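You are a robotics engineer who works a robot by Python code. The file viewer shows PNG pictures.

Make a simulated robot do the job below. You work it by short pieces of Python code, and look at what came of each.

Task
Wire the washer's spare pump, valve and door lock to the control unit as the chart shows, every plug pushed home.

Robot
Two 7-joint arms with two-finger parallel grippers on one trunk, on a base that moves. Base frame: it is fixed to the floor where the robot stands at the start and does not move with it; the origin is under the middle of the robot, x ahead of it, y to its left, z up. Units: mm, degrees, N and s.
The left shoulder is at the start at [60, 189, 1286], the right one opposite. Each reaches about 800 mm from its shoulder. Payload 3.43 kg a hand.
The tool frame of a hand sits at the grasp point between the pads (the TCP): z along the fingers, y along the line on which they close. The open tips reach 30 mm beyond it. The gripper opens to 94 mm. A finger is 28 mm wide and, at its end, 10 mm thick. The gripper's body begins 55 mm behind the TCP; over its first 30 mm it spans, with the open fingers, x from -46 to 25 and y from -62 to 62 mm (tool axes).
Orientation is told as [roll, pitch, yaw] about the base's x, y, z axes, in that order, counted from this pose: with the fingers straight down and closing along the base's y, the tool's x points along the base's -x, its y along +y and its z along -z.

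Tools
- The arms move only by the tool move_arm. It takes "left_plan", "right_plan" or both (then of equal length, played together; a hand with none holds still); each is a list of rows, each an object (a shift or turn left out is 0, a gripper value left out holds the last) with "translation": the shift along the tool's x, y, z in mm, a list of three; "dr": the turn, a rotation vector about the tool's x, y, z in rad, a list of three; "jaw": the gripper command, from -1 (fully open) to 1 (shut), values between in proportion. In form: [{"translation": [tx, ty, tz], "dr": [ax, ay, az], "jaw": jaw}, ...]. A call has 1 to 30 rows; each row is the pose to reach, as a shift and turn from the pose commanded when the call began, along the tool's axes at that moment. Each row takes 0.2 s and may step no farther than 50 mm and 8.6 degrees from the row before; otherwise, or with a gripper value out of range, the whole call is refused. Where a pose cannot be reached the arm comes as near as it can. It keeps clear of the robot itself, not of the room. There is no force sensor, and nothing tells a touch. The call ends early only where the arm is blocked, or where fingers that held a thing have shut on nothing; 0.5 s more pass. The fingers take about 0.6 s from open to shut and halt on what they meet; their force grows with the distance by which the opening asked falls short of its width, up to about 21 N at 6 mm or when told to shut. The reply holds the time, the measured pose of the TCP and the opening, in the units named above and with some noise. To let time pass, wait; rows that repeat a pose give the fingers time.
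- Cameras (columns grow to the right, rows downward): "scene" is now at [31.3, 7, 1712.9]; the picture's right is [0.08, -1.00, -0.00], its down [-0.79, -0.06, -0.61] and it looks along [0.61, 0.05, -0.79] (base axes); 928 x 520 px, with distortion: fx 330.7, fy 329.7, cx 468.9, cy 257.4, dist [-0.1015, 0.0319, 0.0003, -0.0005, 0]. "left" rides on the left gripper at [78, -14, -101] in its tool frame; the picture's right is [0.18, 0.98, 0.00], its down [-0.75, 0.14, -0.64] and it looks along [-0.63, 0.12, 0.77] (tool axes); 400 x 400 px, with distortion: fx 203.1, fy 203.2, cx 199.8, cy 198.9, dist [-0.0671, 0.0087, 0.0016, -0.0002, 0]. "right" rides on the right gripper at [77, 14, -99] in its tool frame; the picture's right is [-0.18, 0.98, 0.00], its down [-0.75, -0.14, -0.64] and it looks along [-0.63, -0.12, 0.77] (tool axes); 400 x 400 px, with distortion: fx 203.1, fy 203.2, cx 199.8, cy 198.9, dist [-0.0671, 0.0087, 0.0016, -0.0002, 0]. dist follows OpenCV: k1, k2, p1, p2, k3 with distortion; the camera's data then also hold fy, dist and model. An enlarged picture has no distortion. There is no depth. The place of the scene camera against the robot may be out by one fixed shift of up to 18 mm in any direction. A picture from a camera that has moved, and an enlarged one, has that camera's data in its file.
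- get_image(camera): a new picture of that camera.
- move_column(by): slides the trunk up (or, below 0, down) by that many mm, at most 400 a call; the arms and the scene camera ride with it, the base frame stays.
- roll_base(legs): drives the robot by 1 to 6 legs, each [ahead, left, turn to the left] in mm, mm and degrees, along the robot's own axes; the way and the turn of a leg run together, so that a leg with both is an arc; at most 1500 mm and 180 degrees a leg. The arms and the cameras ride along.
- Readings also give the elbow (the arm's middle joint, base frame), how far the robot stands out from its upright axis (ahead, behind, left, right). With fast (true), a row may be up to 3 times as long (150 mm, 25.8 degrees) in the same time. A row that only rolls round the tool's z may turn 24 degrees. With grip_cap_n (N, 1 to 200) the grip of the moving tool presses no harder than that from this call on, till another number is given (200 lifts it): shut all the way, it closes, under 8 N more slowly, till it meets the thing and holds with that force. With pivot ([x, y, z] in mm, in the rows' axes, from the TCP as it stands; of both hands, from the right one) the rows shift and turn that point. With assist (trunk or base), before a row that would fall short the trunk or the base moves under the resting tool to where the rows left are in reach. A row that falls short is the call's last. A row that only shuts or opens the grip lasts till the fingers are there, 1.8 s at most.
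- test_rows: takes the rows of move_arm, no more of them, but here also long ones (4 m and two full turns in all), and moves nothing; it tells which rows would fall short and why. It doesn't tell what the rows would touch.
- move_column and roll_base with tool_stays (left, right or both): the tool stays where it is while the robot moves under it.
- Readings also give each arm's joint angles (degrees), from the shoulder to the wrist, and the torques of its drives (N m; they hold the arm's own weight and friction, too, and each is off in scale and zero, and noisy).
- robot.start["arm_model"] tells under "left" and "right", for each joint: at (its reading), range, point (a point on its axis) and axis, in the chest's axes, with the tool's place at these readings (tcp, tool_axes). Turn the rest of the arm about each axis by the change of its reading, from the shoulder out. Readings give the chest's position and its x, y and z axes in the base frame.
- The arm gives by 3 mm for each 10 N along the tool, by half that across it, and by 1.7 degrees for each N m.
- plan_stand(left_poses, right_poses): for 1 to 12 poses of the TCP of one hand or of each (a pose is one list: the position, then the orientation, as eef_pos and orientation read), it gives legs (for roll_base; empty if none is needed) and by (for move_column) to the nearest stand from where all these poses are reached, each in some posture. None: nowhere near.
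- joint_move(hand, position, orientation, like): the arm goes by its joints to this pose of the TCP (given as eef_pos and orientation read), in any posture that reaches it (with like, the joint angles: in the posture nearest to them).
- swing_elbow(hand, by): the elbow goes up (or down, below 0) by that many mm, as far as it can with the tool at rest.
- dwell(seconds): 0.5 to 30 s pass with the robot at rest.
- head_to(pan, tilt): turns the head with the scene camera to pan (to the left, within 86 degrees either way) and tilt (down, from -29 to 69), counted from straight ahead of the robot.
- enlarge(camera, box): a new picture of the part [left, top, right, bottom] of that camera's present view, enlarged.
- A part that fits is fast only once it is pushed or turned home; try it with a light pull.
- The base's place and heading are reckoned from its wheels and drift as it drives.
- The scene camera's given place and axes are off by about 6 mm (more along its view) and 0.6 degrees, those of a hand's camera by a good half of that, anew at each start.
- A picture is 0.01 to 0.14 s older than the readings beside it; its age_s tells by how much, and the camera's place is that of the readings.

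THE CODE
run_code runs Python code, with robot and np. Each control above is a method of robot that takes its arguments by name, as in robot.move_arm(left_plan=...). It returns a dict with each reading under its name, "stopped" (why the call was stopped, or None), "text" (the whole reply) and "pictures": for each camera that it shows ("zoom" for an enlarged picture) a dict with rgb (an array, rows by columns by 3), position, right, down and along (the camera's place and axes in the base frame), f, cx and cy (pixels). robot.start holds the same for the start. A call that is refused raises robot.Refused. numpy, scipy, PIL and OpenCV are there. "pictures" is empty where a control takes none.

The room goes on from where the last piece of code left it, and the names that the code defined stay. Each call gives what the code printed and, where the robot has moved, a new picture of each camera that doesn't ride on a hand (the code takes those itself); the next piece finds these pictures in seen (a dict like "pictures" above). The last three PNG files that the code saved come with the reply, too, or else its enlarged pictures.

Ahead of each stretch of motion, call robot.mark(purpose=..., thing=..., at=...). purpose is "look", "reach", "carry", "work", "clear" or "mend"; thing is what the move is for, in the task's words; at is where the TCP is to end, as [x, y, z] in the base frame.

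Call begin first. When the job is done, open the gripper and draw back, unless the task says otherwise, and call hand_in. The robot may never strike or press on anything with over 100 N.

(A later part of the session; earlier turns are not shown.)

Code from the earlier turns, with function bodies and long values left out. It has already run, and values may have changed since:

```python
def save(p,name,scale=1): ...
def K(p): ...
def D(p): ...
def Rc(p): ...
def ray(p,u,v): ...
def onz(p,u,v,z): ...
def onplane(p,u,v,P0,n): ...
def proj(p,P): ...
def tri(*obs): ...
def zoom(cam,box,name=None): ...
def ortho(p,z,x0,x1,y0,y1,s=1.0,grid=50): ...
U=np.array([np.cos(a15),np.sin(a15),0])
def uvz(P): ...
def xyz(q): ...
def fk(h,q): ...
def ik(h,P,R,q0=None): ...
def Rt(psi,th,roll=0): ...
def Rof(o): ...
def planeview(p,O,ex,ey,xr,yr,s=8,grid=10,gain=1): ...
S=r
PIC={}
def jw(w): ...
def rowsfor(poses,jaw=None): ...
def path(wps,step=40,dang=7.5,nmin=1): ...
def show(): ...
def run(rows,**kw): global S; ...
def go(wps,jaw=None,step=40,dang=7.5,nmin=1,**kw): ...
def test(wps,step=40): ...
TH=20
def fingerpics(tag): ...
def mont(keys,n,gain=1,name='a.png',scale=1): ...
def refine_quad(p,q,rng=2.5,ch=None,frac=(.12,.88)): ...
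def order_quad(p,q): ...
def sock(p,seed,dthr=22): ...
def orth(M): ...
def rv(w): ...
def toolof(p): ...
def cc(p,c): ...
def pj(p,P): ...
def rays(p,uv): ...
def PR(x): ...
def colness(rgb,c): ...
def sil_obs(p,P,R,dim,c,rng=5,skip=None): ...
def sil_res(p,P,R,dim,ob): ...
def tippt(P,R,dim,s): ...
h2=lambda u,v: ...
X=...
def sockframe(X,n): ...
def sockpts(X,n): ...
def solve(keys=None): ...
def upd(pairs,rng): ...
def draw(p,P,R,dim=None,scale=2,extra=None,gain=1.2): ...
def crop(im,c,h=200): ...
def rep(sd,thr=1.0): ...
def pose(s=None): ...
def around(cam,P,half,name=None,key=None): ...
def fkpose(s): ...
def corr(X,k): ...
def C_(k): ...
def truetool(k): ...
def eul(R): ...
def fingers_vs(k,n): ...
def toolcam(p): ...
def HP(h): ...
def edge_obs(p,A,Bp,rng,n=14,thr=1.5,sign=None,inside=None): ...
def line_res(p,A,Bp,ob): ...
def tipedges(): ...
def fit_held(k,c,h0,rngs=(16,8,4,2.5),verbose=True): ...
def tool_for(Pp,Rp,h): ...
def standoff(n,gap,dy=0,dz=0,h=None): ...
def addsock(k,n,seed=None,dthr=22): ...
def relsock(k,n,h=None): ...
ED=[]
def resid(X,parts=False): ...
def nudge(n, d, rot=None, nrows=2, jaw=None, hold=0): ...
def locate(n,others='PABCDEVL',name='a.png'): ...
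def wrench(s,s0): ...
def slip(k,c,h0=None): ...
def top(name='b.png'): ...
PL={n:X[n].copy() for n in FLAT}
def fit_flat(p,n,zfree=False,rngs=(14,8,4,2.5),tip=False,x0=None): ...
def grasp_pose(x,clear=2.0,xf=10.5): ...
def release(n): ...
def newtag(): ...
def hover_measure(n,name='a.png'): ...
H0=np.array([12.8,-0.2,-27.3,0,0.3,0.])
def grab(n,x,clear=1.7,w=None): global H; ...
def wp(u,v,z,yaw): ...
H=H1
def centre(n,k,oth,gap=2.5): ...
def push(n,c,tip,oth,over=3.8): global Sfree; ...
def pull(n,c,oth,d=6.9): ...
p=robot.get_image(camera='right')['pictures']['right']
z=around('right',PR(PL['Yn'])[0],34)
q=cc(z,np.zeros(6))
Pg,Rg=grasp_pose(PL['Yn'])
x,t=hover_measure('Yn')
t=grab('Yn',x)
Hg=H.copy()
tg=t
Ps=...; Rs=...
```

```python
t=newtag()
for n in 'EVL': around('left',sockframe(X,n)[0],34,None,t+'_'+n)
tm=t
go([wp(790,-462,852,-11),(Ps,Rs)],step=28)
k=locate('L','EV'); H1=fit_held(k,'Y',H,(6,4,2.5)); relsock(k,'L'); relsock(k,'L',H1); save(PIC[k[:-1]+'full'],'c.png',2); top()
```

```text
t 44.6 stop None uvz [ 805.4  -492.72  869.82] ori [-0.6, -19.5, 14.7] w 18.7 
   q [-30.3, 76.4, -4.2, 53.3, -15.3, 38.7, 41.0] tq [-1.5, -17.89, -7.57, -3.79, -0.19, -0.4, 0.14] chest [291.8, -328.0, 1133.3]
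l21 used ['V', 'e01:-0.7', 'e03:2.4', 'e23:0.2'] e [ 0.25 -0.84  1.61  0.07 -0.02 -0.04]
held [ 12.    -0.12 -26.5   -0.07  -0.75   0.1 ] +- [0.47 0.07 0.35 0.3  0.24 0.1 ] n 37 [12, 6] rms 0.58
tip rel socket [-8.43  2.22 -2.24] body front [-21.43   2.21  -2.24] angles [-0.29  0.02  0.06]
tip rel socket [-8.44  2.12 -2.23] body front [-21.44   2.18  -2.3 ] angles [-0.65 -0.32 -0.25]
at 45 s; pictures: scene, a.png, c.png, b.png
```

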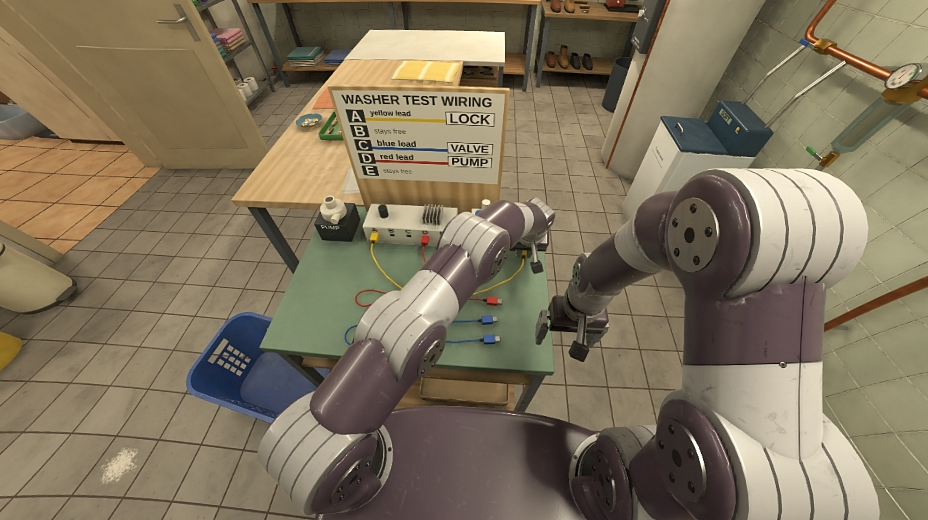

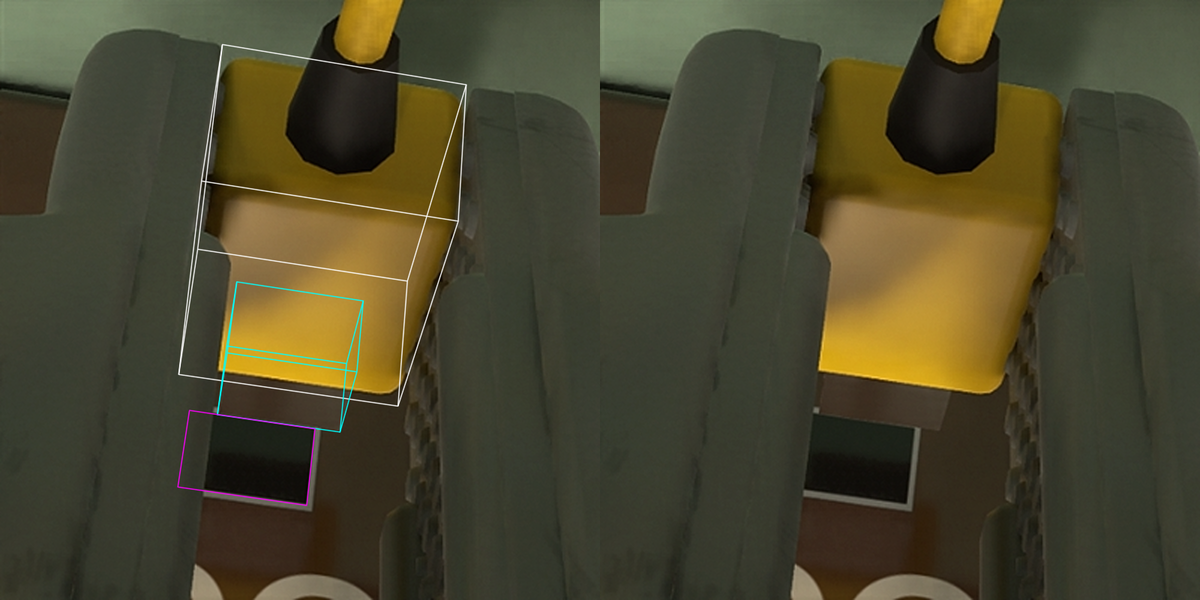

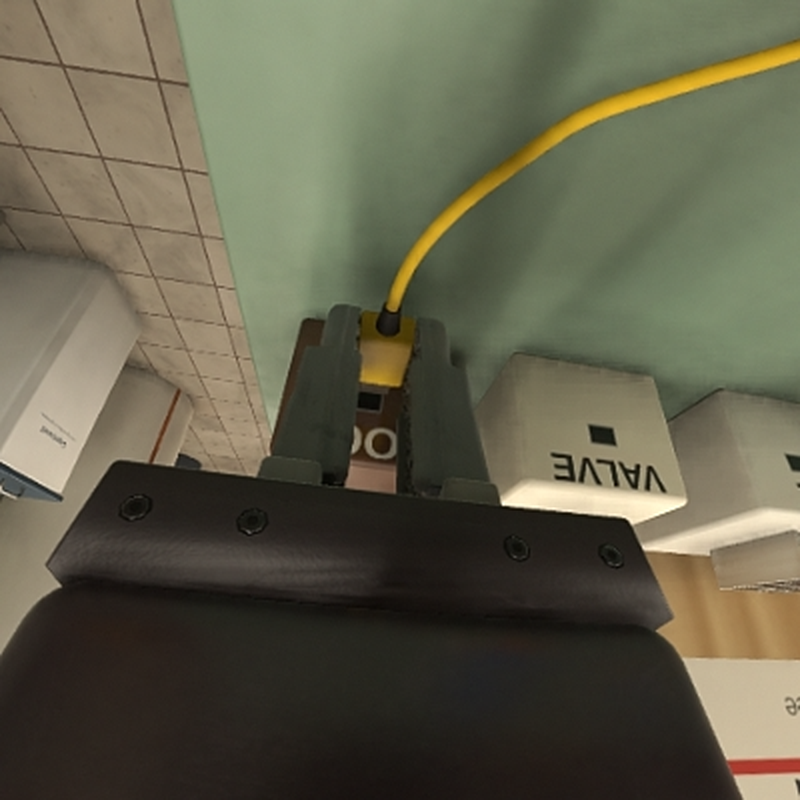

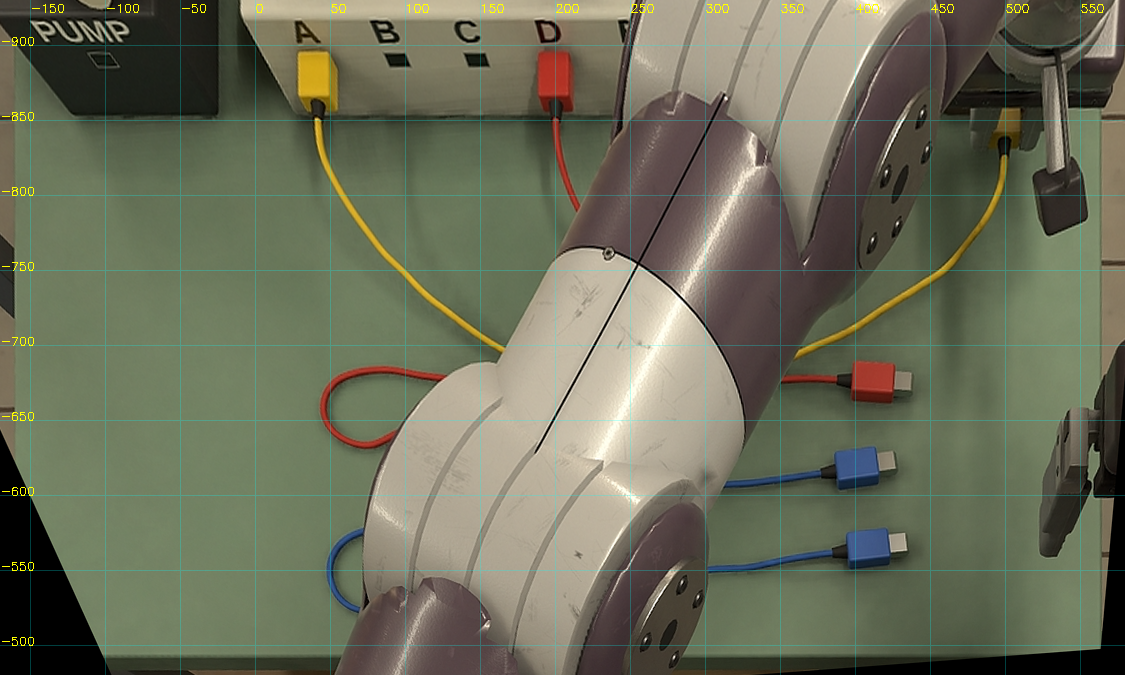

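```python
for n in 'EVL':
    try: addsock(tm+'_'+n,n,None,12 if n=='L' else 22)
    except Exception as ex: print(n,'none')
for n in 'BP':
    try: addsock(tg+'_'+n,n,None,12 if n=='P' else 22)
    except Exception as ex: print(n,'none')
ED[:]=[e for e in ED if not(e[0]==k and e[2]==2)]
sd=solve(['e_'+tm,'e_'+tg,'e_'+k[:-2],'e_l12','e_l13','e_s3','V','L']); rep(sd)
P,R=truetool(tg+'_H'); print('plug at grasp',uvz(P+R@HP(Hg)[0]),eul(R@HP(Hg)[1]))
relsock(k,'L',H1)
mont([draw(C_(a+'_'+n),None,None,scale=1,extra=[sockpts(X,n)]) for a,n in [(tm,'E'),(tm,'V'),(tm,'L'),(tg,'B'),(tg,'P'),(k[:-2],'V')]],3,name='b.png')
```

```text
l20_E E shift [-5.37  2.63] shape 0.25
l20_V V shift [-1.27 17.2 ] shape 192.49
  rejected
l20_L L shift [-5.15 -0.03] shape 0.14
B none
l19_P P shift [  -3.83 -147.4 ] shape 178.79
  rejected
e_l20 [ 0.55 -0.28 -0.33  0.01  0.07 -0.08] +- [0.6  0.5  0.38 0.12 0.12 0.07]
e_l19 [ 0.  0. -0. -0. -0.  0.] +- [0.9  0.9  0.9  0.15 0.15 0.15]
e_l21 [ 0.23 -0.89  0.93  0.07 -0.02 -0.03] +- [0.46 0.6  0.59 0.16 0.13 0.13]
e_l12 [ 0.89  0.43 -0.75 -0.07  0.06  0.  ] +- [0.7  0.52 0.54 0.1  0.13 0.12]
e_l13 [ 0.48 -0.56  0.26  0.02  0.02 -0.03] +- [0.61 0.46 0.41 0.11 0.13 0.13]
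e_s3 [-0.16  0.02  0.01  0.   -0.    0.02] +- [0.86 0.85 0.73 0.05 0.05 0.06]
V [   0.05 -380.35    0.27] +- [0.39 0.18 0.33]
L [   0.18 -495.31    0.19] +- [0.46 0.25 0.35]
{}
plug at grasp [750.01  13.74 807.23] [ 0.53 -0.51 56.76]
tip rel socket [-8.54  2.12 -2.02] body front [-21.54   2.17  -2.1 ] angles [-0.65 -0.32 -0.25]
at 45 s; pictures: b.png
```

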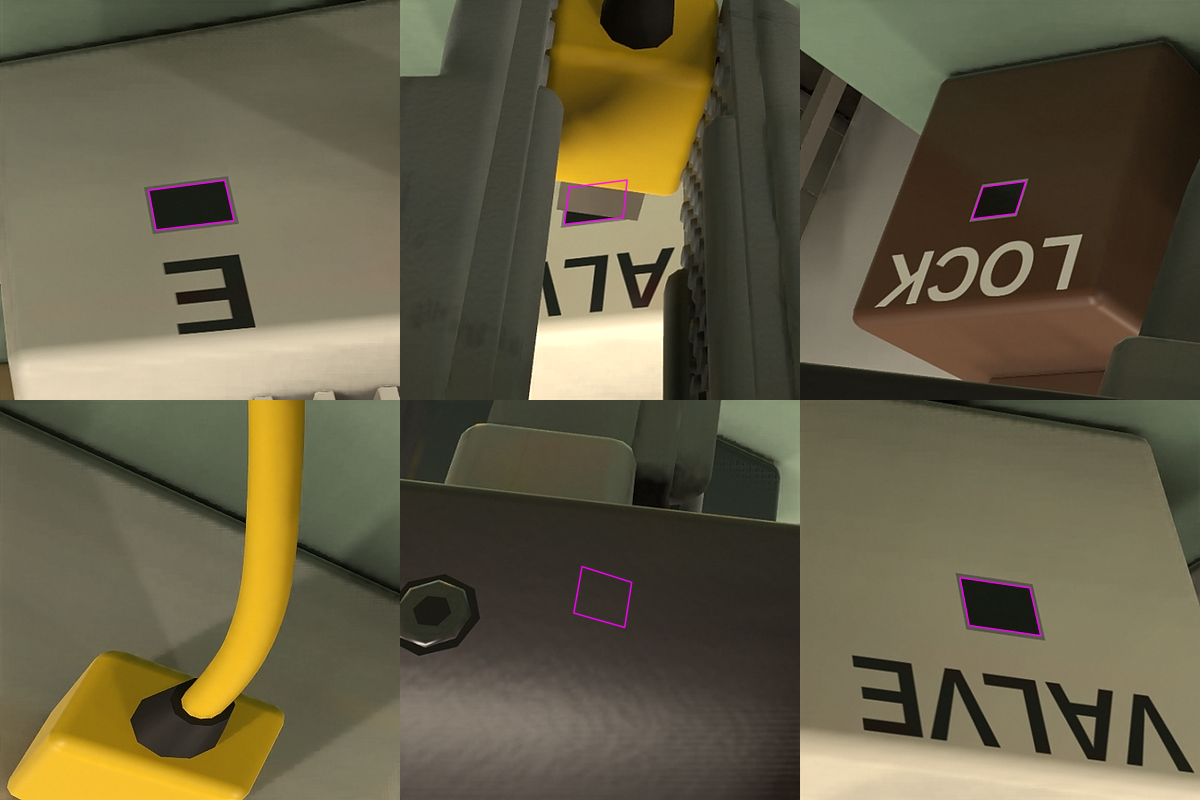

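```python
H=H1
robot.mark(purpose='work',thing='yellow plug into LOCK',at=standoff('L',-13)[0].tolist())
k,tip=centre('L',k,'EV'); import shutil; shutil.copy('a.png','b.png')
if np.abs(tip[1:]).max()<1.0 and tip[0]<-2: k=push('L','Y',tip*[1,.8,1],'EV',4.3)
```

```text
tip rel socket [-8.54  2.12 -2.02] body front [-21.54   2.17  -2.1 ] angles [-0.65 -0.32 -0.25]
t 45.4 stop None uvz [ 812.25 -496.63  870.08] ori [0.3, -19.5, 14.5] w 18.7 
   q [-30.5, 79.2, -5.7, 48.9, -15.1, 42.3, 40.4] tq [-1.87, -18.71, -7.84, -4.01, -0.23, -0.33, 0.15] chest [291.8, -328.1, 1133.3]
l22 used ['V', 'e01:0.7', 'e03:-0.5'] e [ 0.15  0.01 -0.35 -0.01  0.02  0.  ]
tip rel socket [-2.27 -1.31 -0.13] body front [-15.27  -1.26  -0.21] angles [ 0.04 -0.36 -0.19]
at 46 s; pictures: scene, a.png, b.png
```

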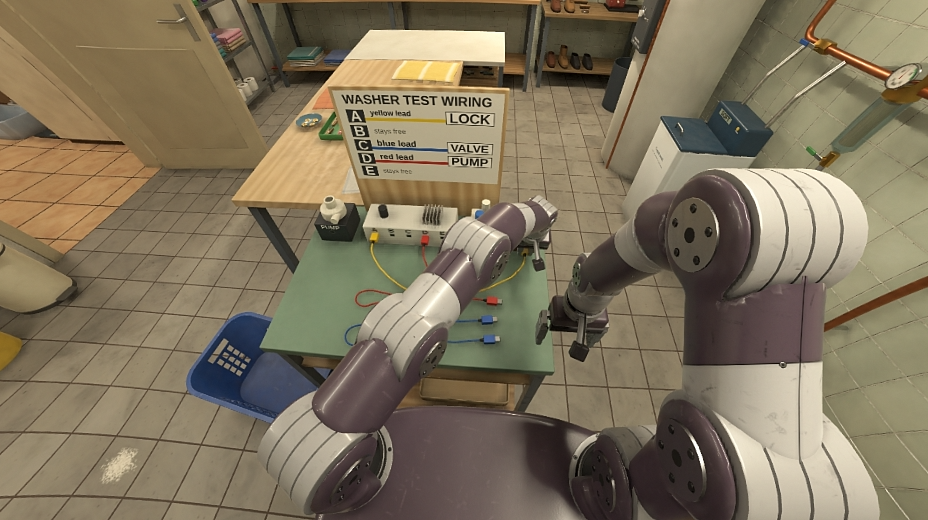

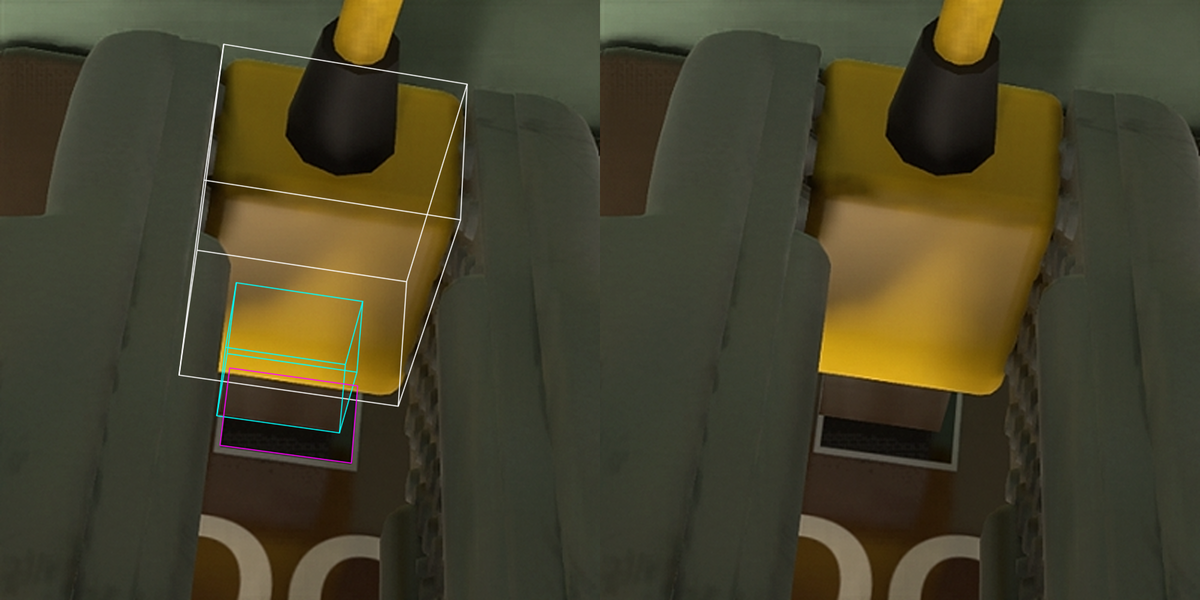

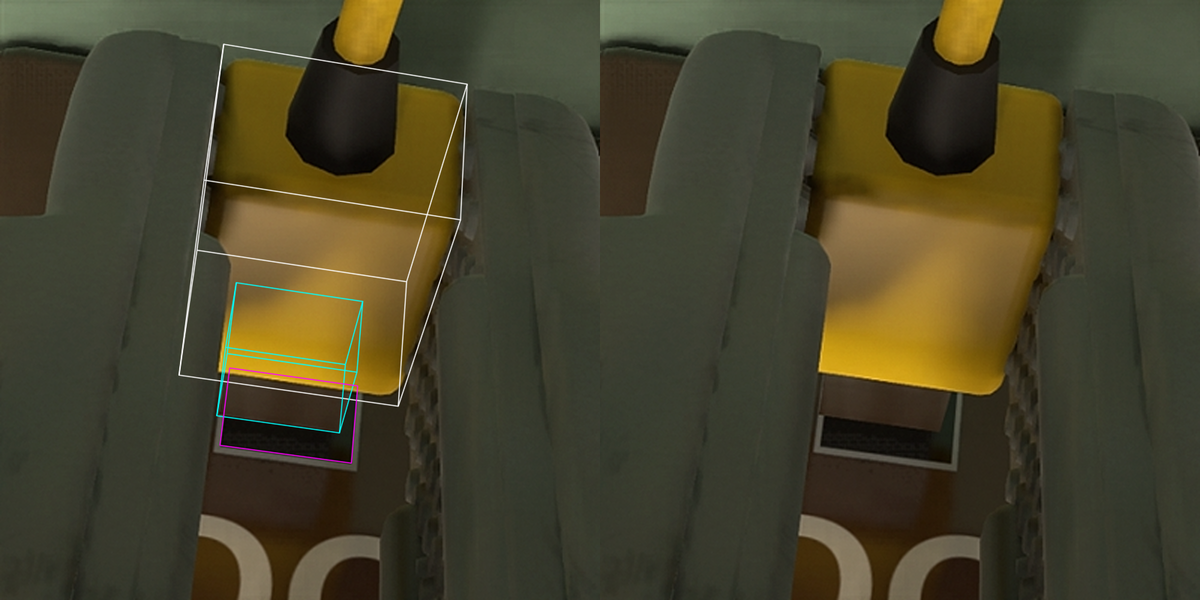

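```python
nudge('L',[0.5,1.2,0.1],None,1,hold=1); k=locate('L','EV','b.png'); tip,_=relsock(k,'L')
if np.abs(tip[1:]).max()<0.8: k=push('L','Y',tip*[1,.6,.6],'EV',4.3)
```

```text
t 46.1 stop None uvz [ 812.99 -494.66  870.72] ori [0.1, -19.6, 14.4] w 18.7 
   q [-30.3, 79.1, -5.7, 49.0, -15.1, 42.1, 40.1] tq [-1.58, -18.27, -7.87, -4.03, -0.13, -0.29, 0.11] chest [291.8, -328.0, 1133.3]
l23 used ['V', 'e01:-0.3', 'e03:-0.5'] e [-0.19  0.22 -0.39 -0.02  0.   -0.02]
tip rel socket [-1.35  0.16  0.71] body front [-14.35   0.22   0.64] angles [ 0.06 -0.33 -0.27]
t 47.6 stop None uvz [ 829.01 -495.19  870.48] ori [0.4, -19.4, 14.6] w 18.7 
   q [-29.6, 86.8, -9.2, 37.6, -13.1, 49.4, 36.9] tq [0.16, -19.19, -8.35, -5.12, -1.02, -2.07, 0.09] chest [289.8, -328.8, 1133.9]
F [ 7.98 -0.79 -2.62]
l24 used ['V'] e [ 0.08 -0.16 -0.51  0.02  0.05 -0.03]
slip in hand [-0.12 -0.08 -0.01  0.02  0.7  -0.46]
tip rel socket [14.05 -0.09 -0.38] body front [ 1.05  0.02 -0.25] angles [ 0.31  0.58 -0.5 ]
at 48 s; pictures: scene, b.png, a.png
```

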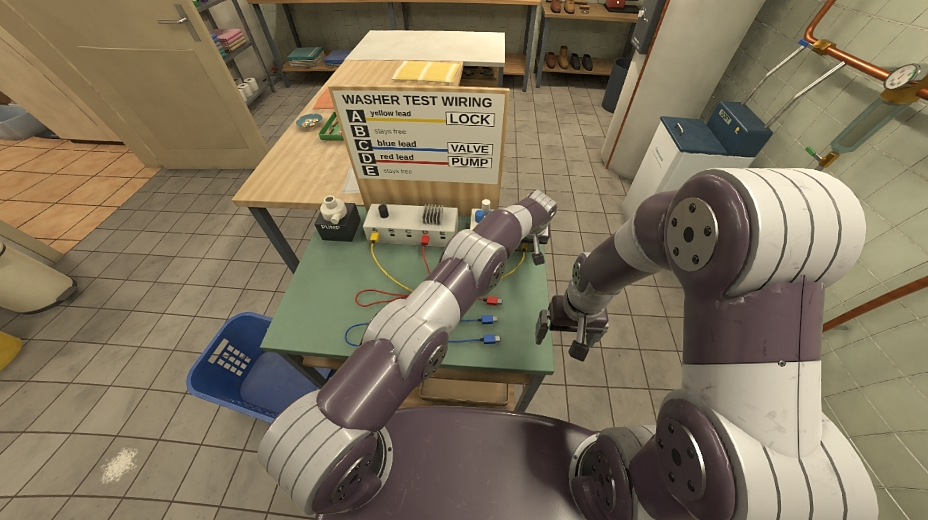

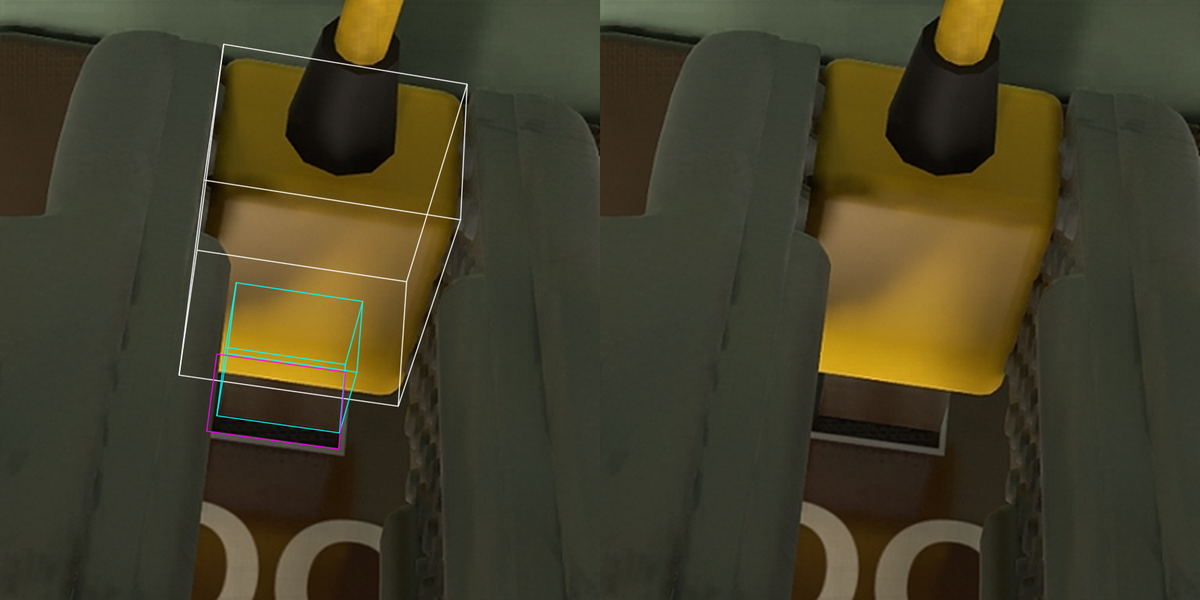

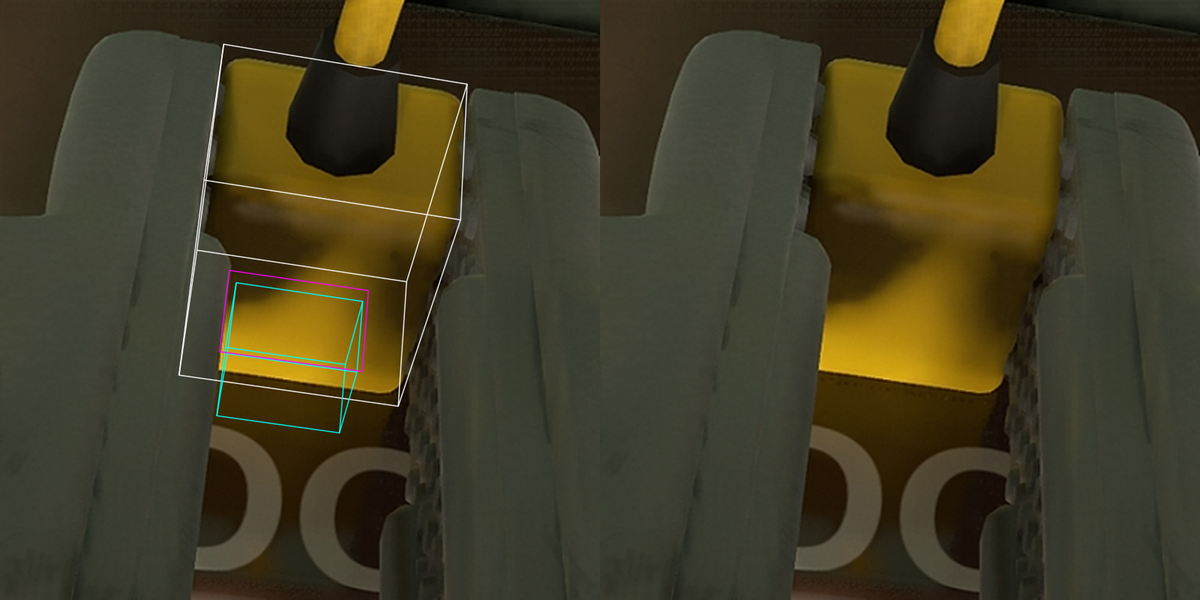

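```python
k,tip=pull('L','Y','EV',6.6)
if tip[0]>13.2:
    release('L')
    around('left',sockframe(X,'L')[0]-10*U,36,'a.png')
top()
```

```text
t 48.4 stop None uvz [ 827.35 -495.91  869.79] ori [0.1, -20.1, 14.5] w 18.7 
   q [-29.8, 84.1, -7.9, 41.4, -14.2, 46.3, 38.3] tq [-2.76, -18.29, -7.44, -3.64, 0.23, 0.09, 0.17] chest [292.7, -327.8, 1132.7]
F [-3.14 -0.51  1.02]
l25 used ['V'] e [ 0.31  0.68 -0.2  -0.04  0.04  0.04]
slip in hand [-0.12 -0.06 -0.01  0.13  0.65 -0.31]
tip rel socket [13.43 -0.49  0.11] body front [ 0.44 -0.39  0.07] angles [ 0.27 -0.2  -0.45]
t 49.9 stop None uvz [ 810.64 -496.27  912.65] ori [0.1, -19.7, 14.6] w 42.1 
   q [-30.5, 73.5, -5.7, 52.2, -14.5, 44.5, 39.6] tq [-1.25, -17.9, -7.85, -4.09, -0.07, -0.23, 0.06] chest [291.6, -327.6, 1133.3]
at 50 s; pictures: scene, a.png, b.png
```

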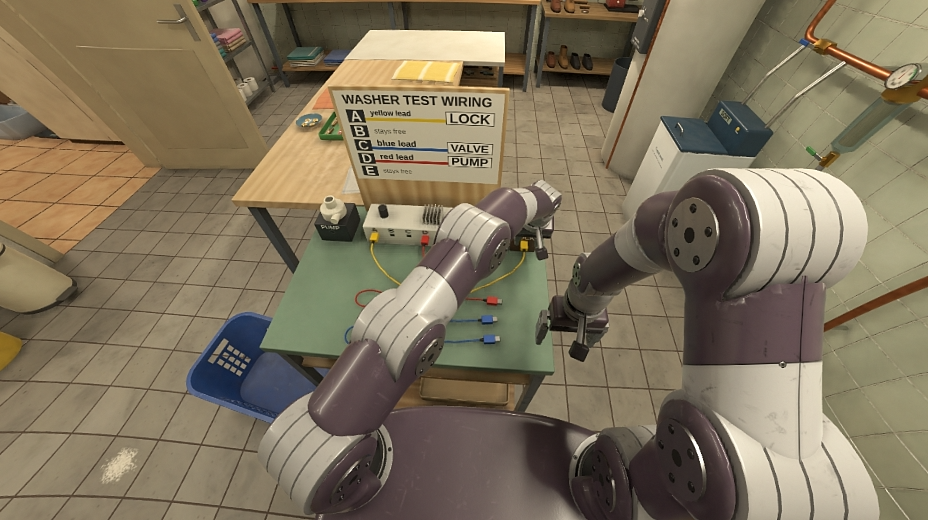

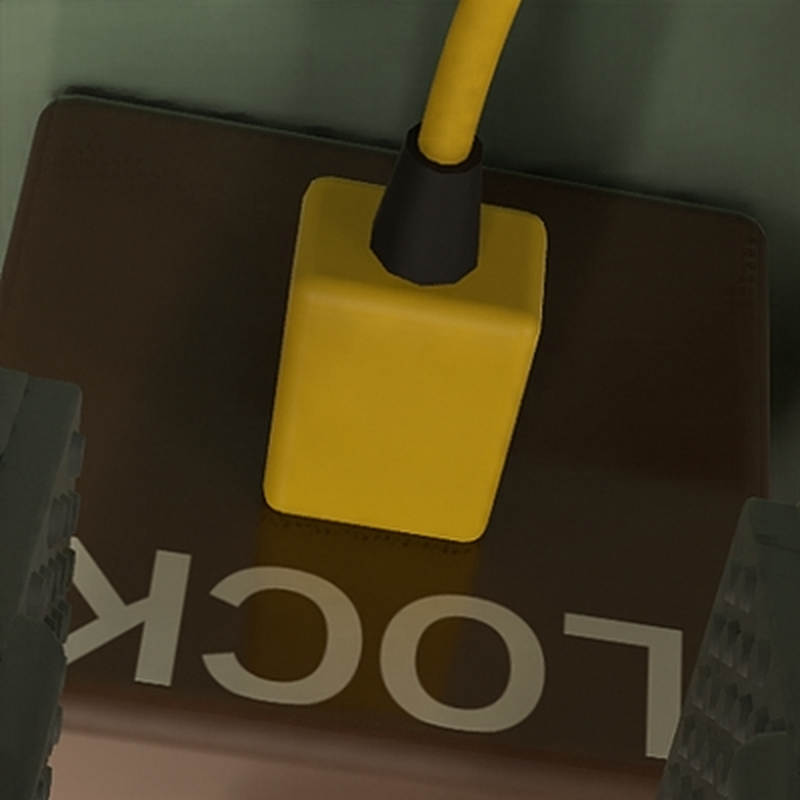

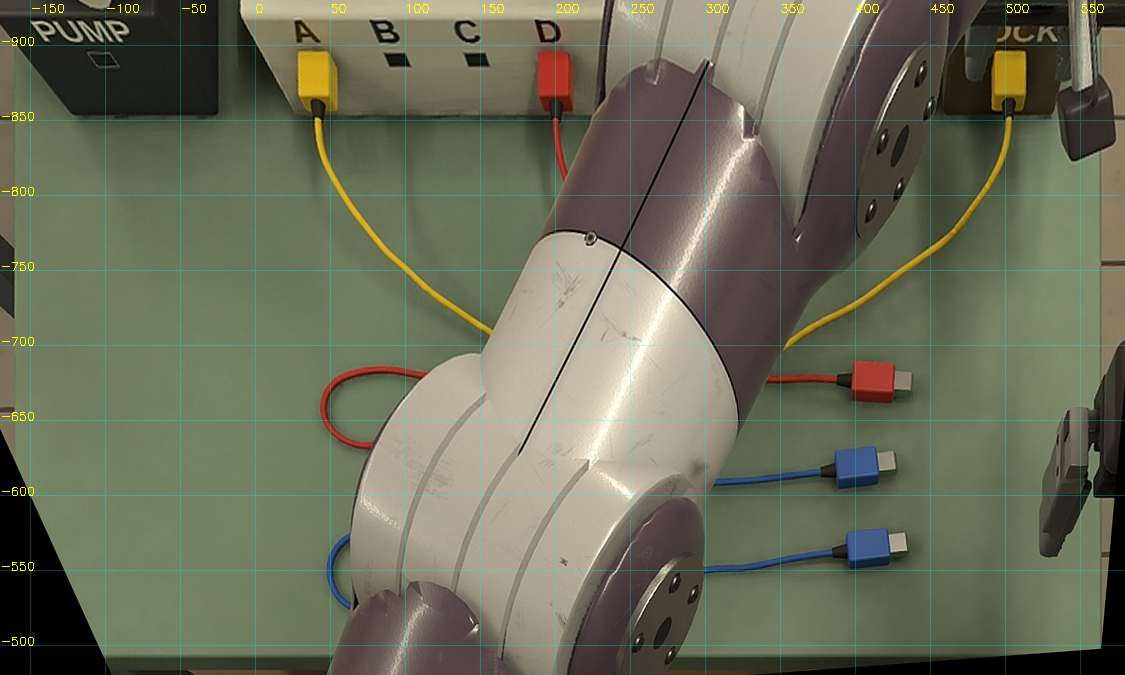

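```python
around('scene',xyz([620,-410,808]),77,None,'s5_RB'); X['e_s5']=np.zeros(6)
PL['Rn']=fit_flat(C_('s5_RB'),'Rn',rngs=(8,5,3,2.5))
Pg,Rg=grasp_pose(PL['Rn']); W=[(xyz([755,-460,918]),Rt(15-38,TH)),(Pg-50*Rg[:,2],Rg)]; test(W)
robot.mark(purpose='reach',thing='red lead, second plug',at=Pg.tolist())
go(W,jaw=jw(37))
x,t=hover_measure('Rn'); top()
around('right',xyz([650,-280,806]),60,'c.png');
```

```text
Rn [ 672.75 -411.64  806.04    0.     -0.03  -93.81] n 36 rms 0.14
every row is in reach
t 53.0 stop None uvz [ 674.08 -381.95  882.64] ori [-0.5, -20.0, -78.3] w 37.4 
   q [-13.7, 44.3, 18.4, 86.7, 37.1, 33.2, -110.9] tq [-1.94, -13.94, -6.39, -2.86, 0.19, 0.18, 0.1] chest [291.6, -327.2, 1133.3]
Rn [ 670.68 -411.23  806.02    0.13    0.43  -93.76] n 60 rms 0.31
Rn [ 670.68 -412.01  805.24   -0.27   -0.17  -93.93] n 60 rms 0.38
at 53 s; pictures: scene, a.png, b.png, c.png
```

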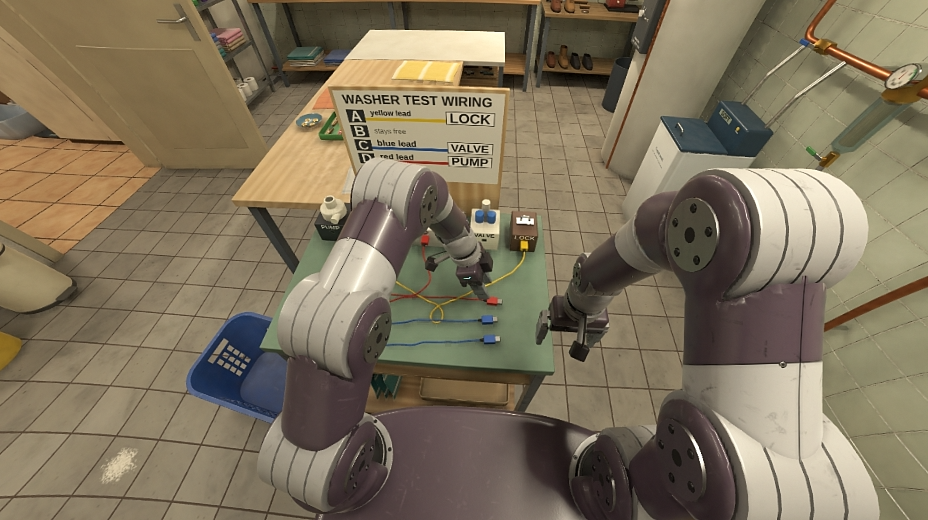

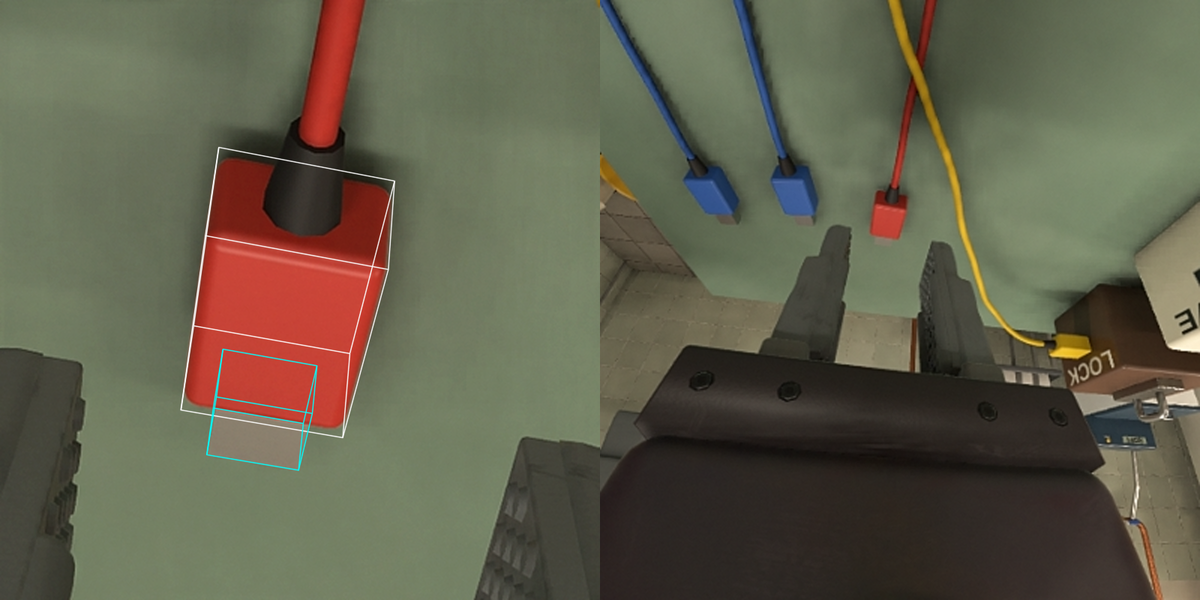

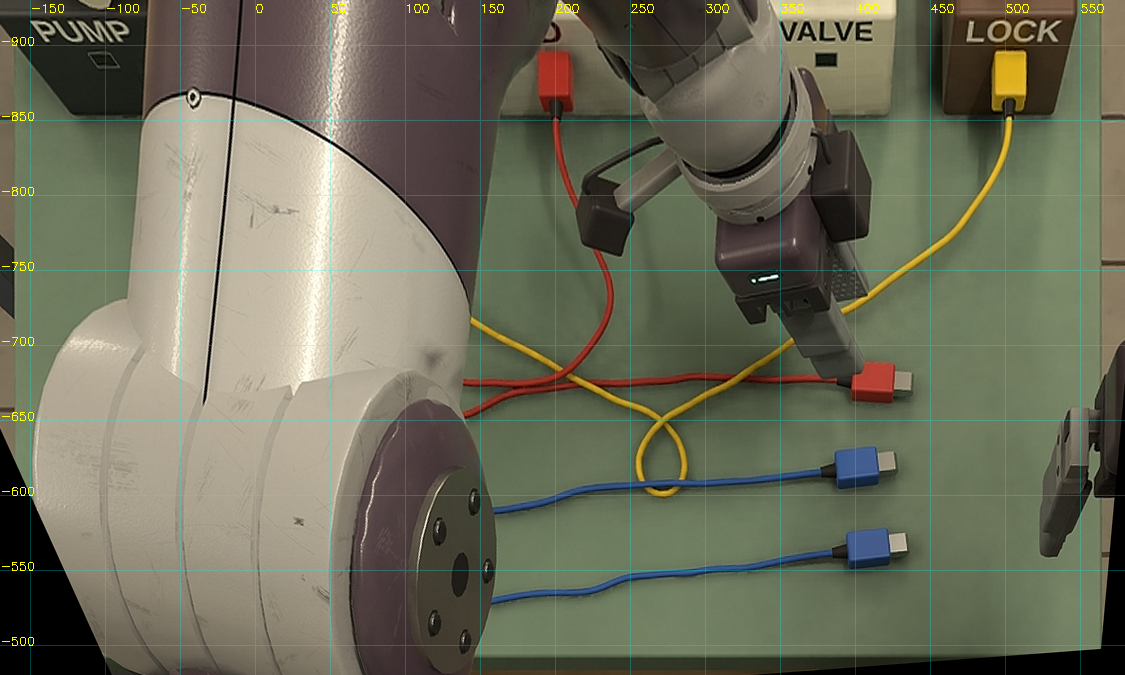

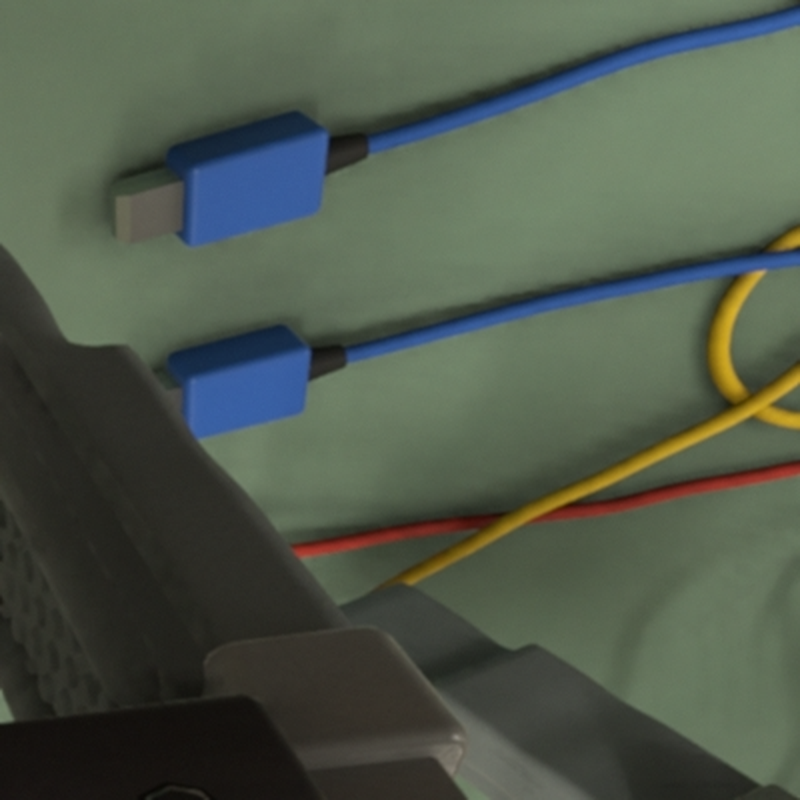

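```python
t=grab('Rn',x); Hg=H.copy(); tg=t
def simq(W,step=35):
    A=np.array(S['chest axes']).T; c=np.array(S['chest position']); q=np.array(S['left_joint angles'],float)
    for i,(P,R) in enumerate(path(W,step)):
        q,e=ik('left',A.T@(P-c),A.T@R,q)
        if i%2: print(uvz(P).round(),q.round(),round(e,1))
Ps,Rs=standoff('P',10)
W1=[wp(660,-410,836,-94),wp(600,-375,846,-97),wp(572,-290,848,-90),wp(580,-205,850,-78)]
W2=[wp(665,-70,868,-50),wp(770,55,852,-6),(Ps,Rs)]
simq(W1+W2); test(W1); test(W1+W2,48)
```

```text
t 55.4 stop None uvz [ 671.48 -398.12  831.76] ori [0.2, -19.8, -79.2] w 19.2 
   q [-16.0, 52.6, 17.7, 84.3, 43.3, 28.2, -116.6] tq [-1.55, -15.14, -6.1, -2.43, 0.33, 0.22, 0.04] chest [291.4, -328.1, 1136.1]
held [ 13.16  -0.19 -25.93  -0.03  -2.05   0.5 ] +- [0.46 0.07 0.34 0.3  0.24 0.1 ] n 37 [12, 6] rms 0.57
[ 655. -396.  865.] [ -17.   47.   17.   90.   39.   28. -112.] 0.0
[ 596. -355.  873.] [ -14.   34.   28.  101.   50.   23. -130.] 0.0
[ 573. -285.  874.] [  -3.   26.   36.  106.   56.   21. -142.] 0.0
[ 576. -214.  876.] [  10.   25.   36.  107.   54.   22. -144.] 0.0
[ 594. -148.  882.] [  21.   28.   31.  105.   49.   23. -137.] 0.0
[637. -87. 892.] [  27.   35.   23.   98.   40.   27. -120.] 0.0
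[674. -37. 894.] [  30.   42.   17.   91.   35.   29. -104.] 0.0
[705.   7. 889.] [ 32.  49.  13.  83.  31.  29. -86.] 0.0
[740.  44. 882.] [ 32.  57.   7.  74.  24.  30. -64.] 0.0
[790.  70. 873.] [ 31.  71.   0.  57.  15.  38. -44.] 0.0
every row is in reach
every row is in reach
at 55 s; pictures: scene, a.png
```

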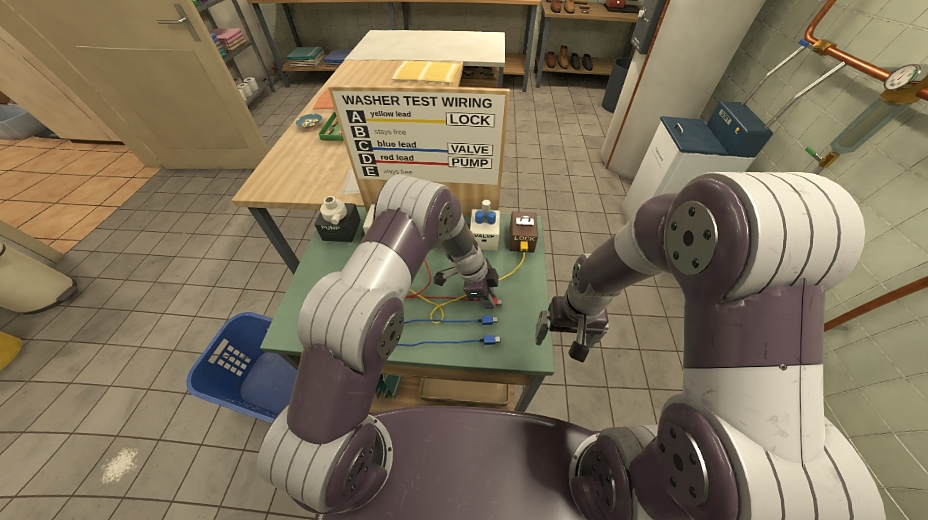

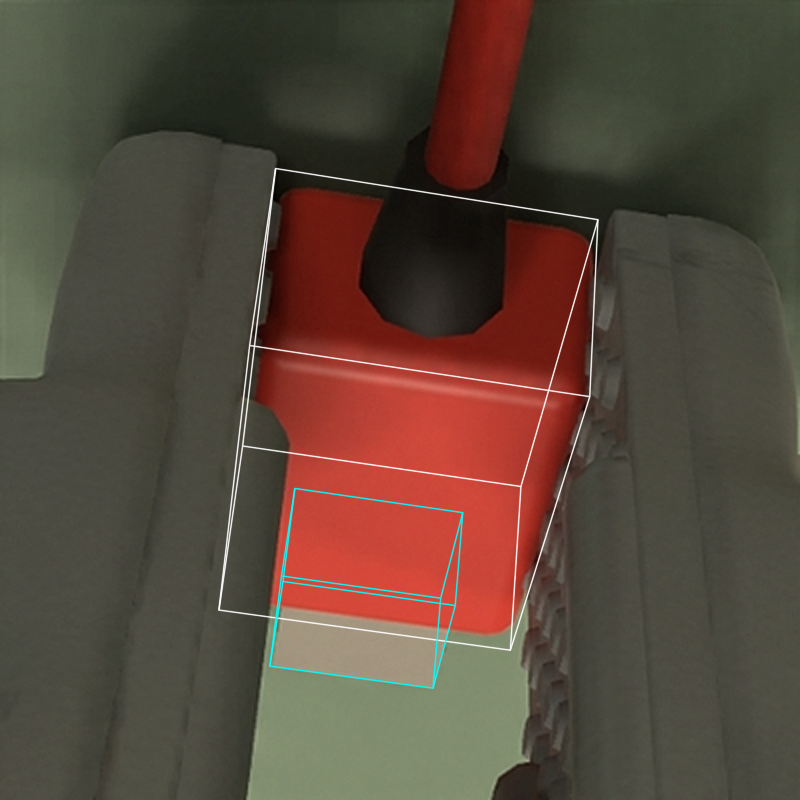

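```python
robot.mark(purpose='carry',thing='red lead, plug to PUMP',at=Ps.tolist())
W1=[wp(660,-410,834,-94),wp(595,-375,840,-99),wp(562,-290,840,-93),wp(572,-195,844,-78)]
test(W1); go(W1,step=30)
top(); save(robot.get_image(camera='left')['pictures']['left'],'a.png',2)
around('scene',xyz([630,-240,806]),77,'c.png');
```

```text
every row is in reach
t 58.5 stop None uvz [ 571.87 -183.11  870.85] ori [0.2, -17.9, -63.8] w 19.2 
   q [15.9, 26.0, 35.3, 107.5, 55.1, 21.3, -147.4] tq [-1.45, -10.55, -5.4, -1.45, 0.0, 0.34, 0.11] chest [290.8, -327.4, 1137.0]
at 59 s; pictures: scene, b.png, a.png, c.png
```

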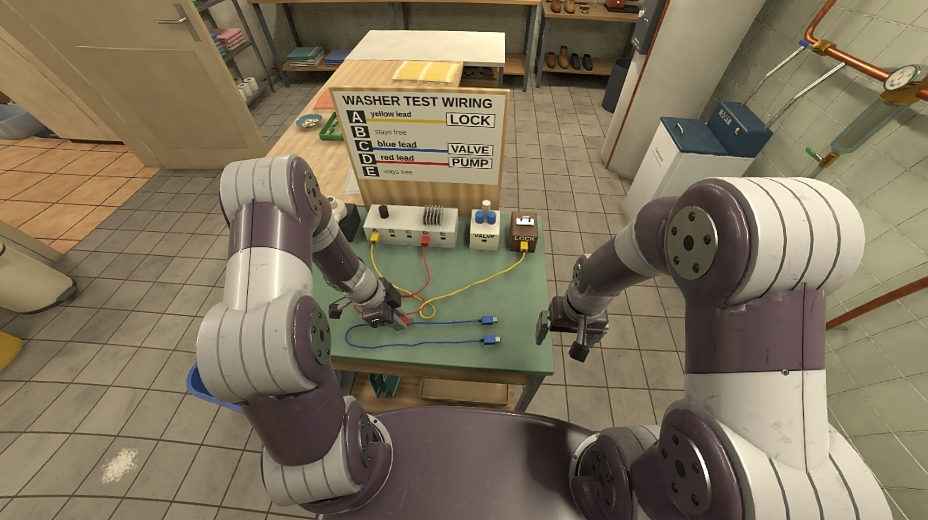

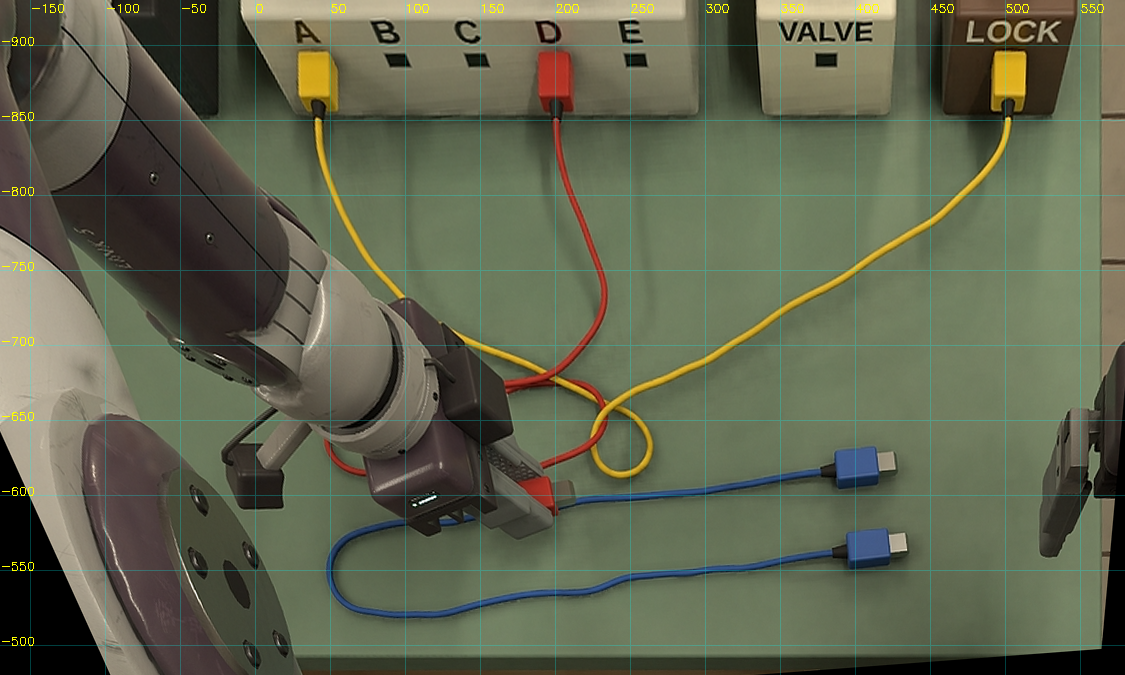

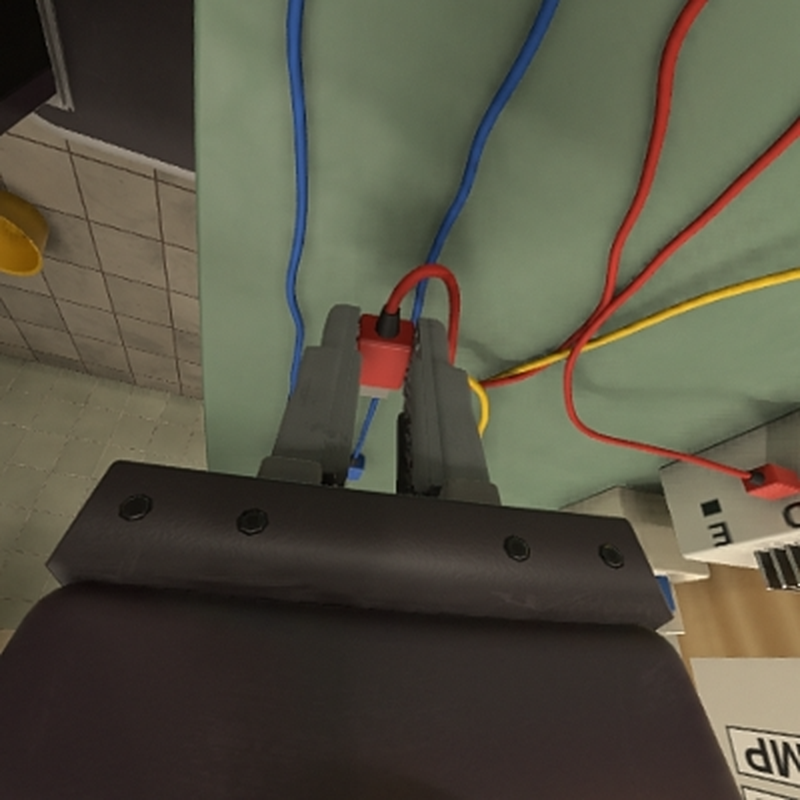

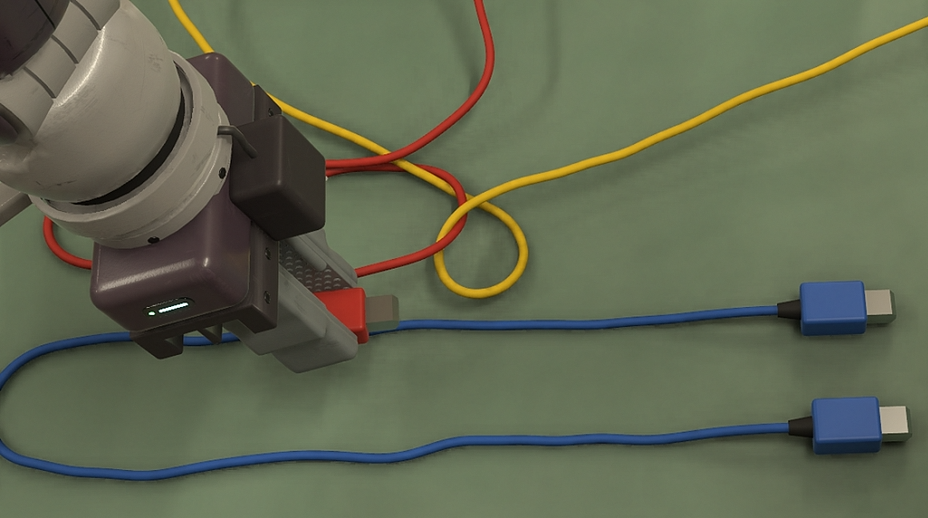

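```python
W=[wp(568,-290,850,-88),wp(610,-385,846,-92),wp(670,-432,820,-90)]
robot.mark(purpose='mend',thing='red lead caught in the yellow lead',at=W[-1][0].tolist())
go(W,step=30)
top(); save(robot.get_image(camera='left')['pictures']['left'],'a.png',2)
around('scene',xyz([650,-280,806]),77,'c.png','s6_loop'); X['e_s6']=np.zeros(6)
```

```text
t 60.9 stop None uvz [ 669.77 -416.72  846.26] ori [0.2, -18.2, -75.6] w 19.2 
   q [-19.4, 49.8, 19.9, 83.0, 39.5, 27.1, -105.9] tq [-1.43, -14.89, -6.33, -2.7, 0.3, 0.11, 0.08] chest [291.9, -327.0, 1137.6]
at 61 s; pictures: scene, b.png, a.png, c.png
```

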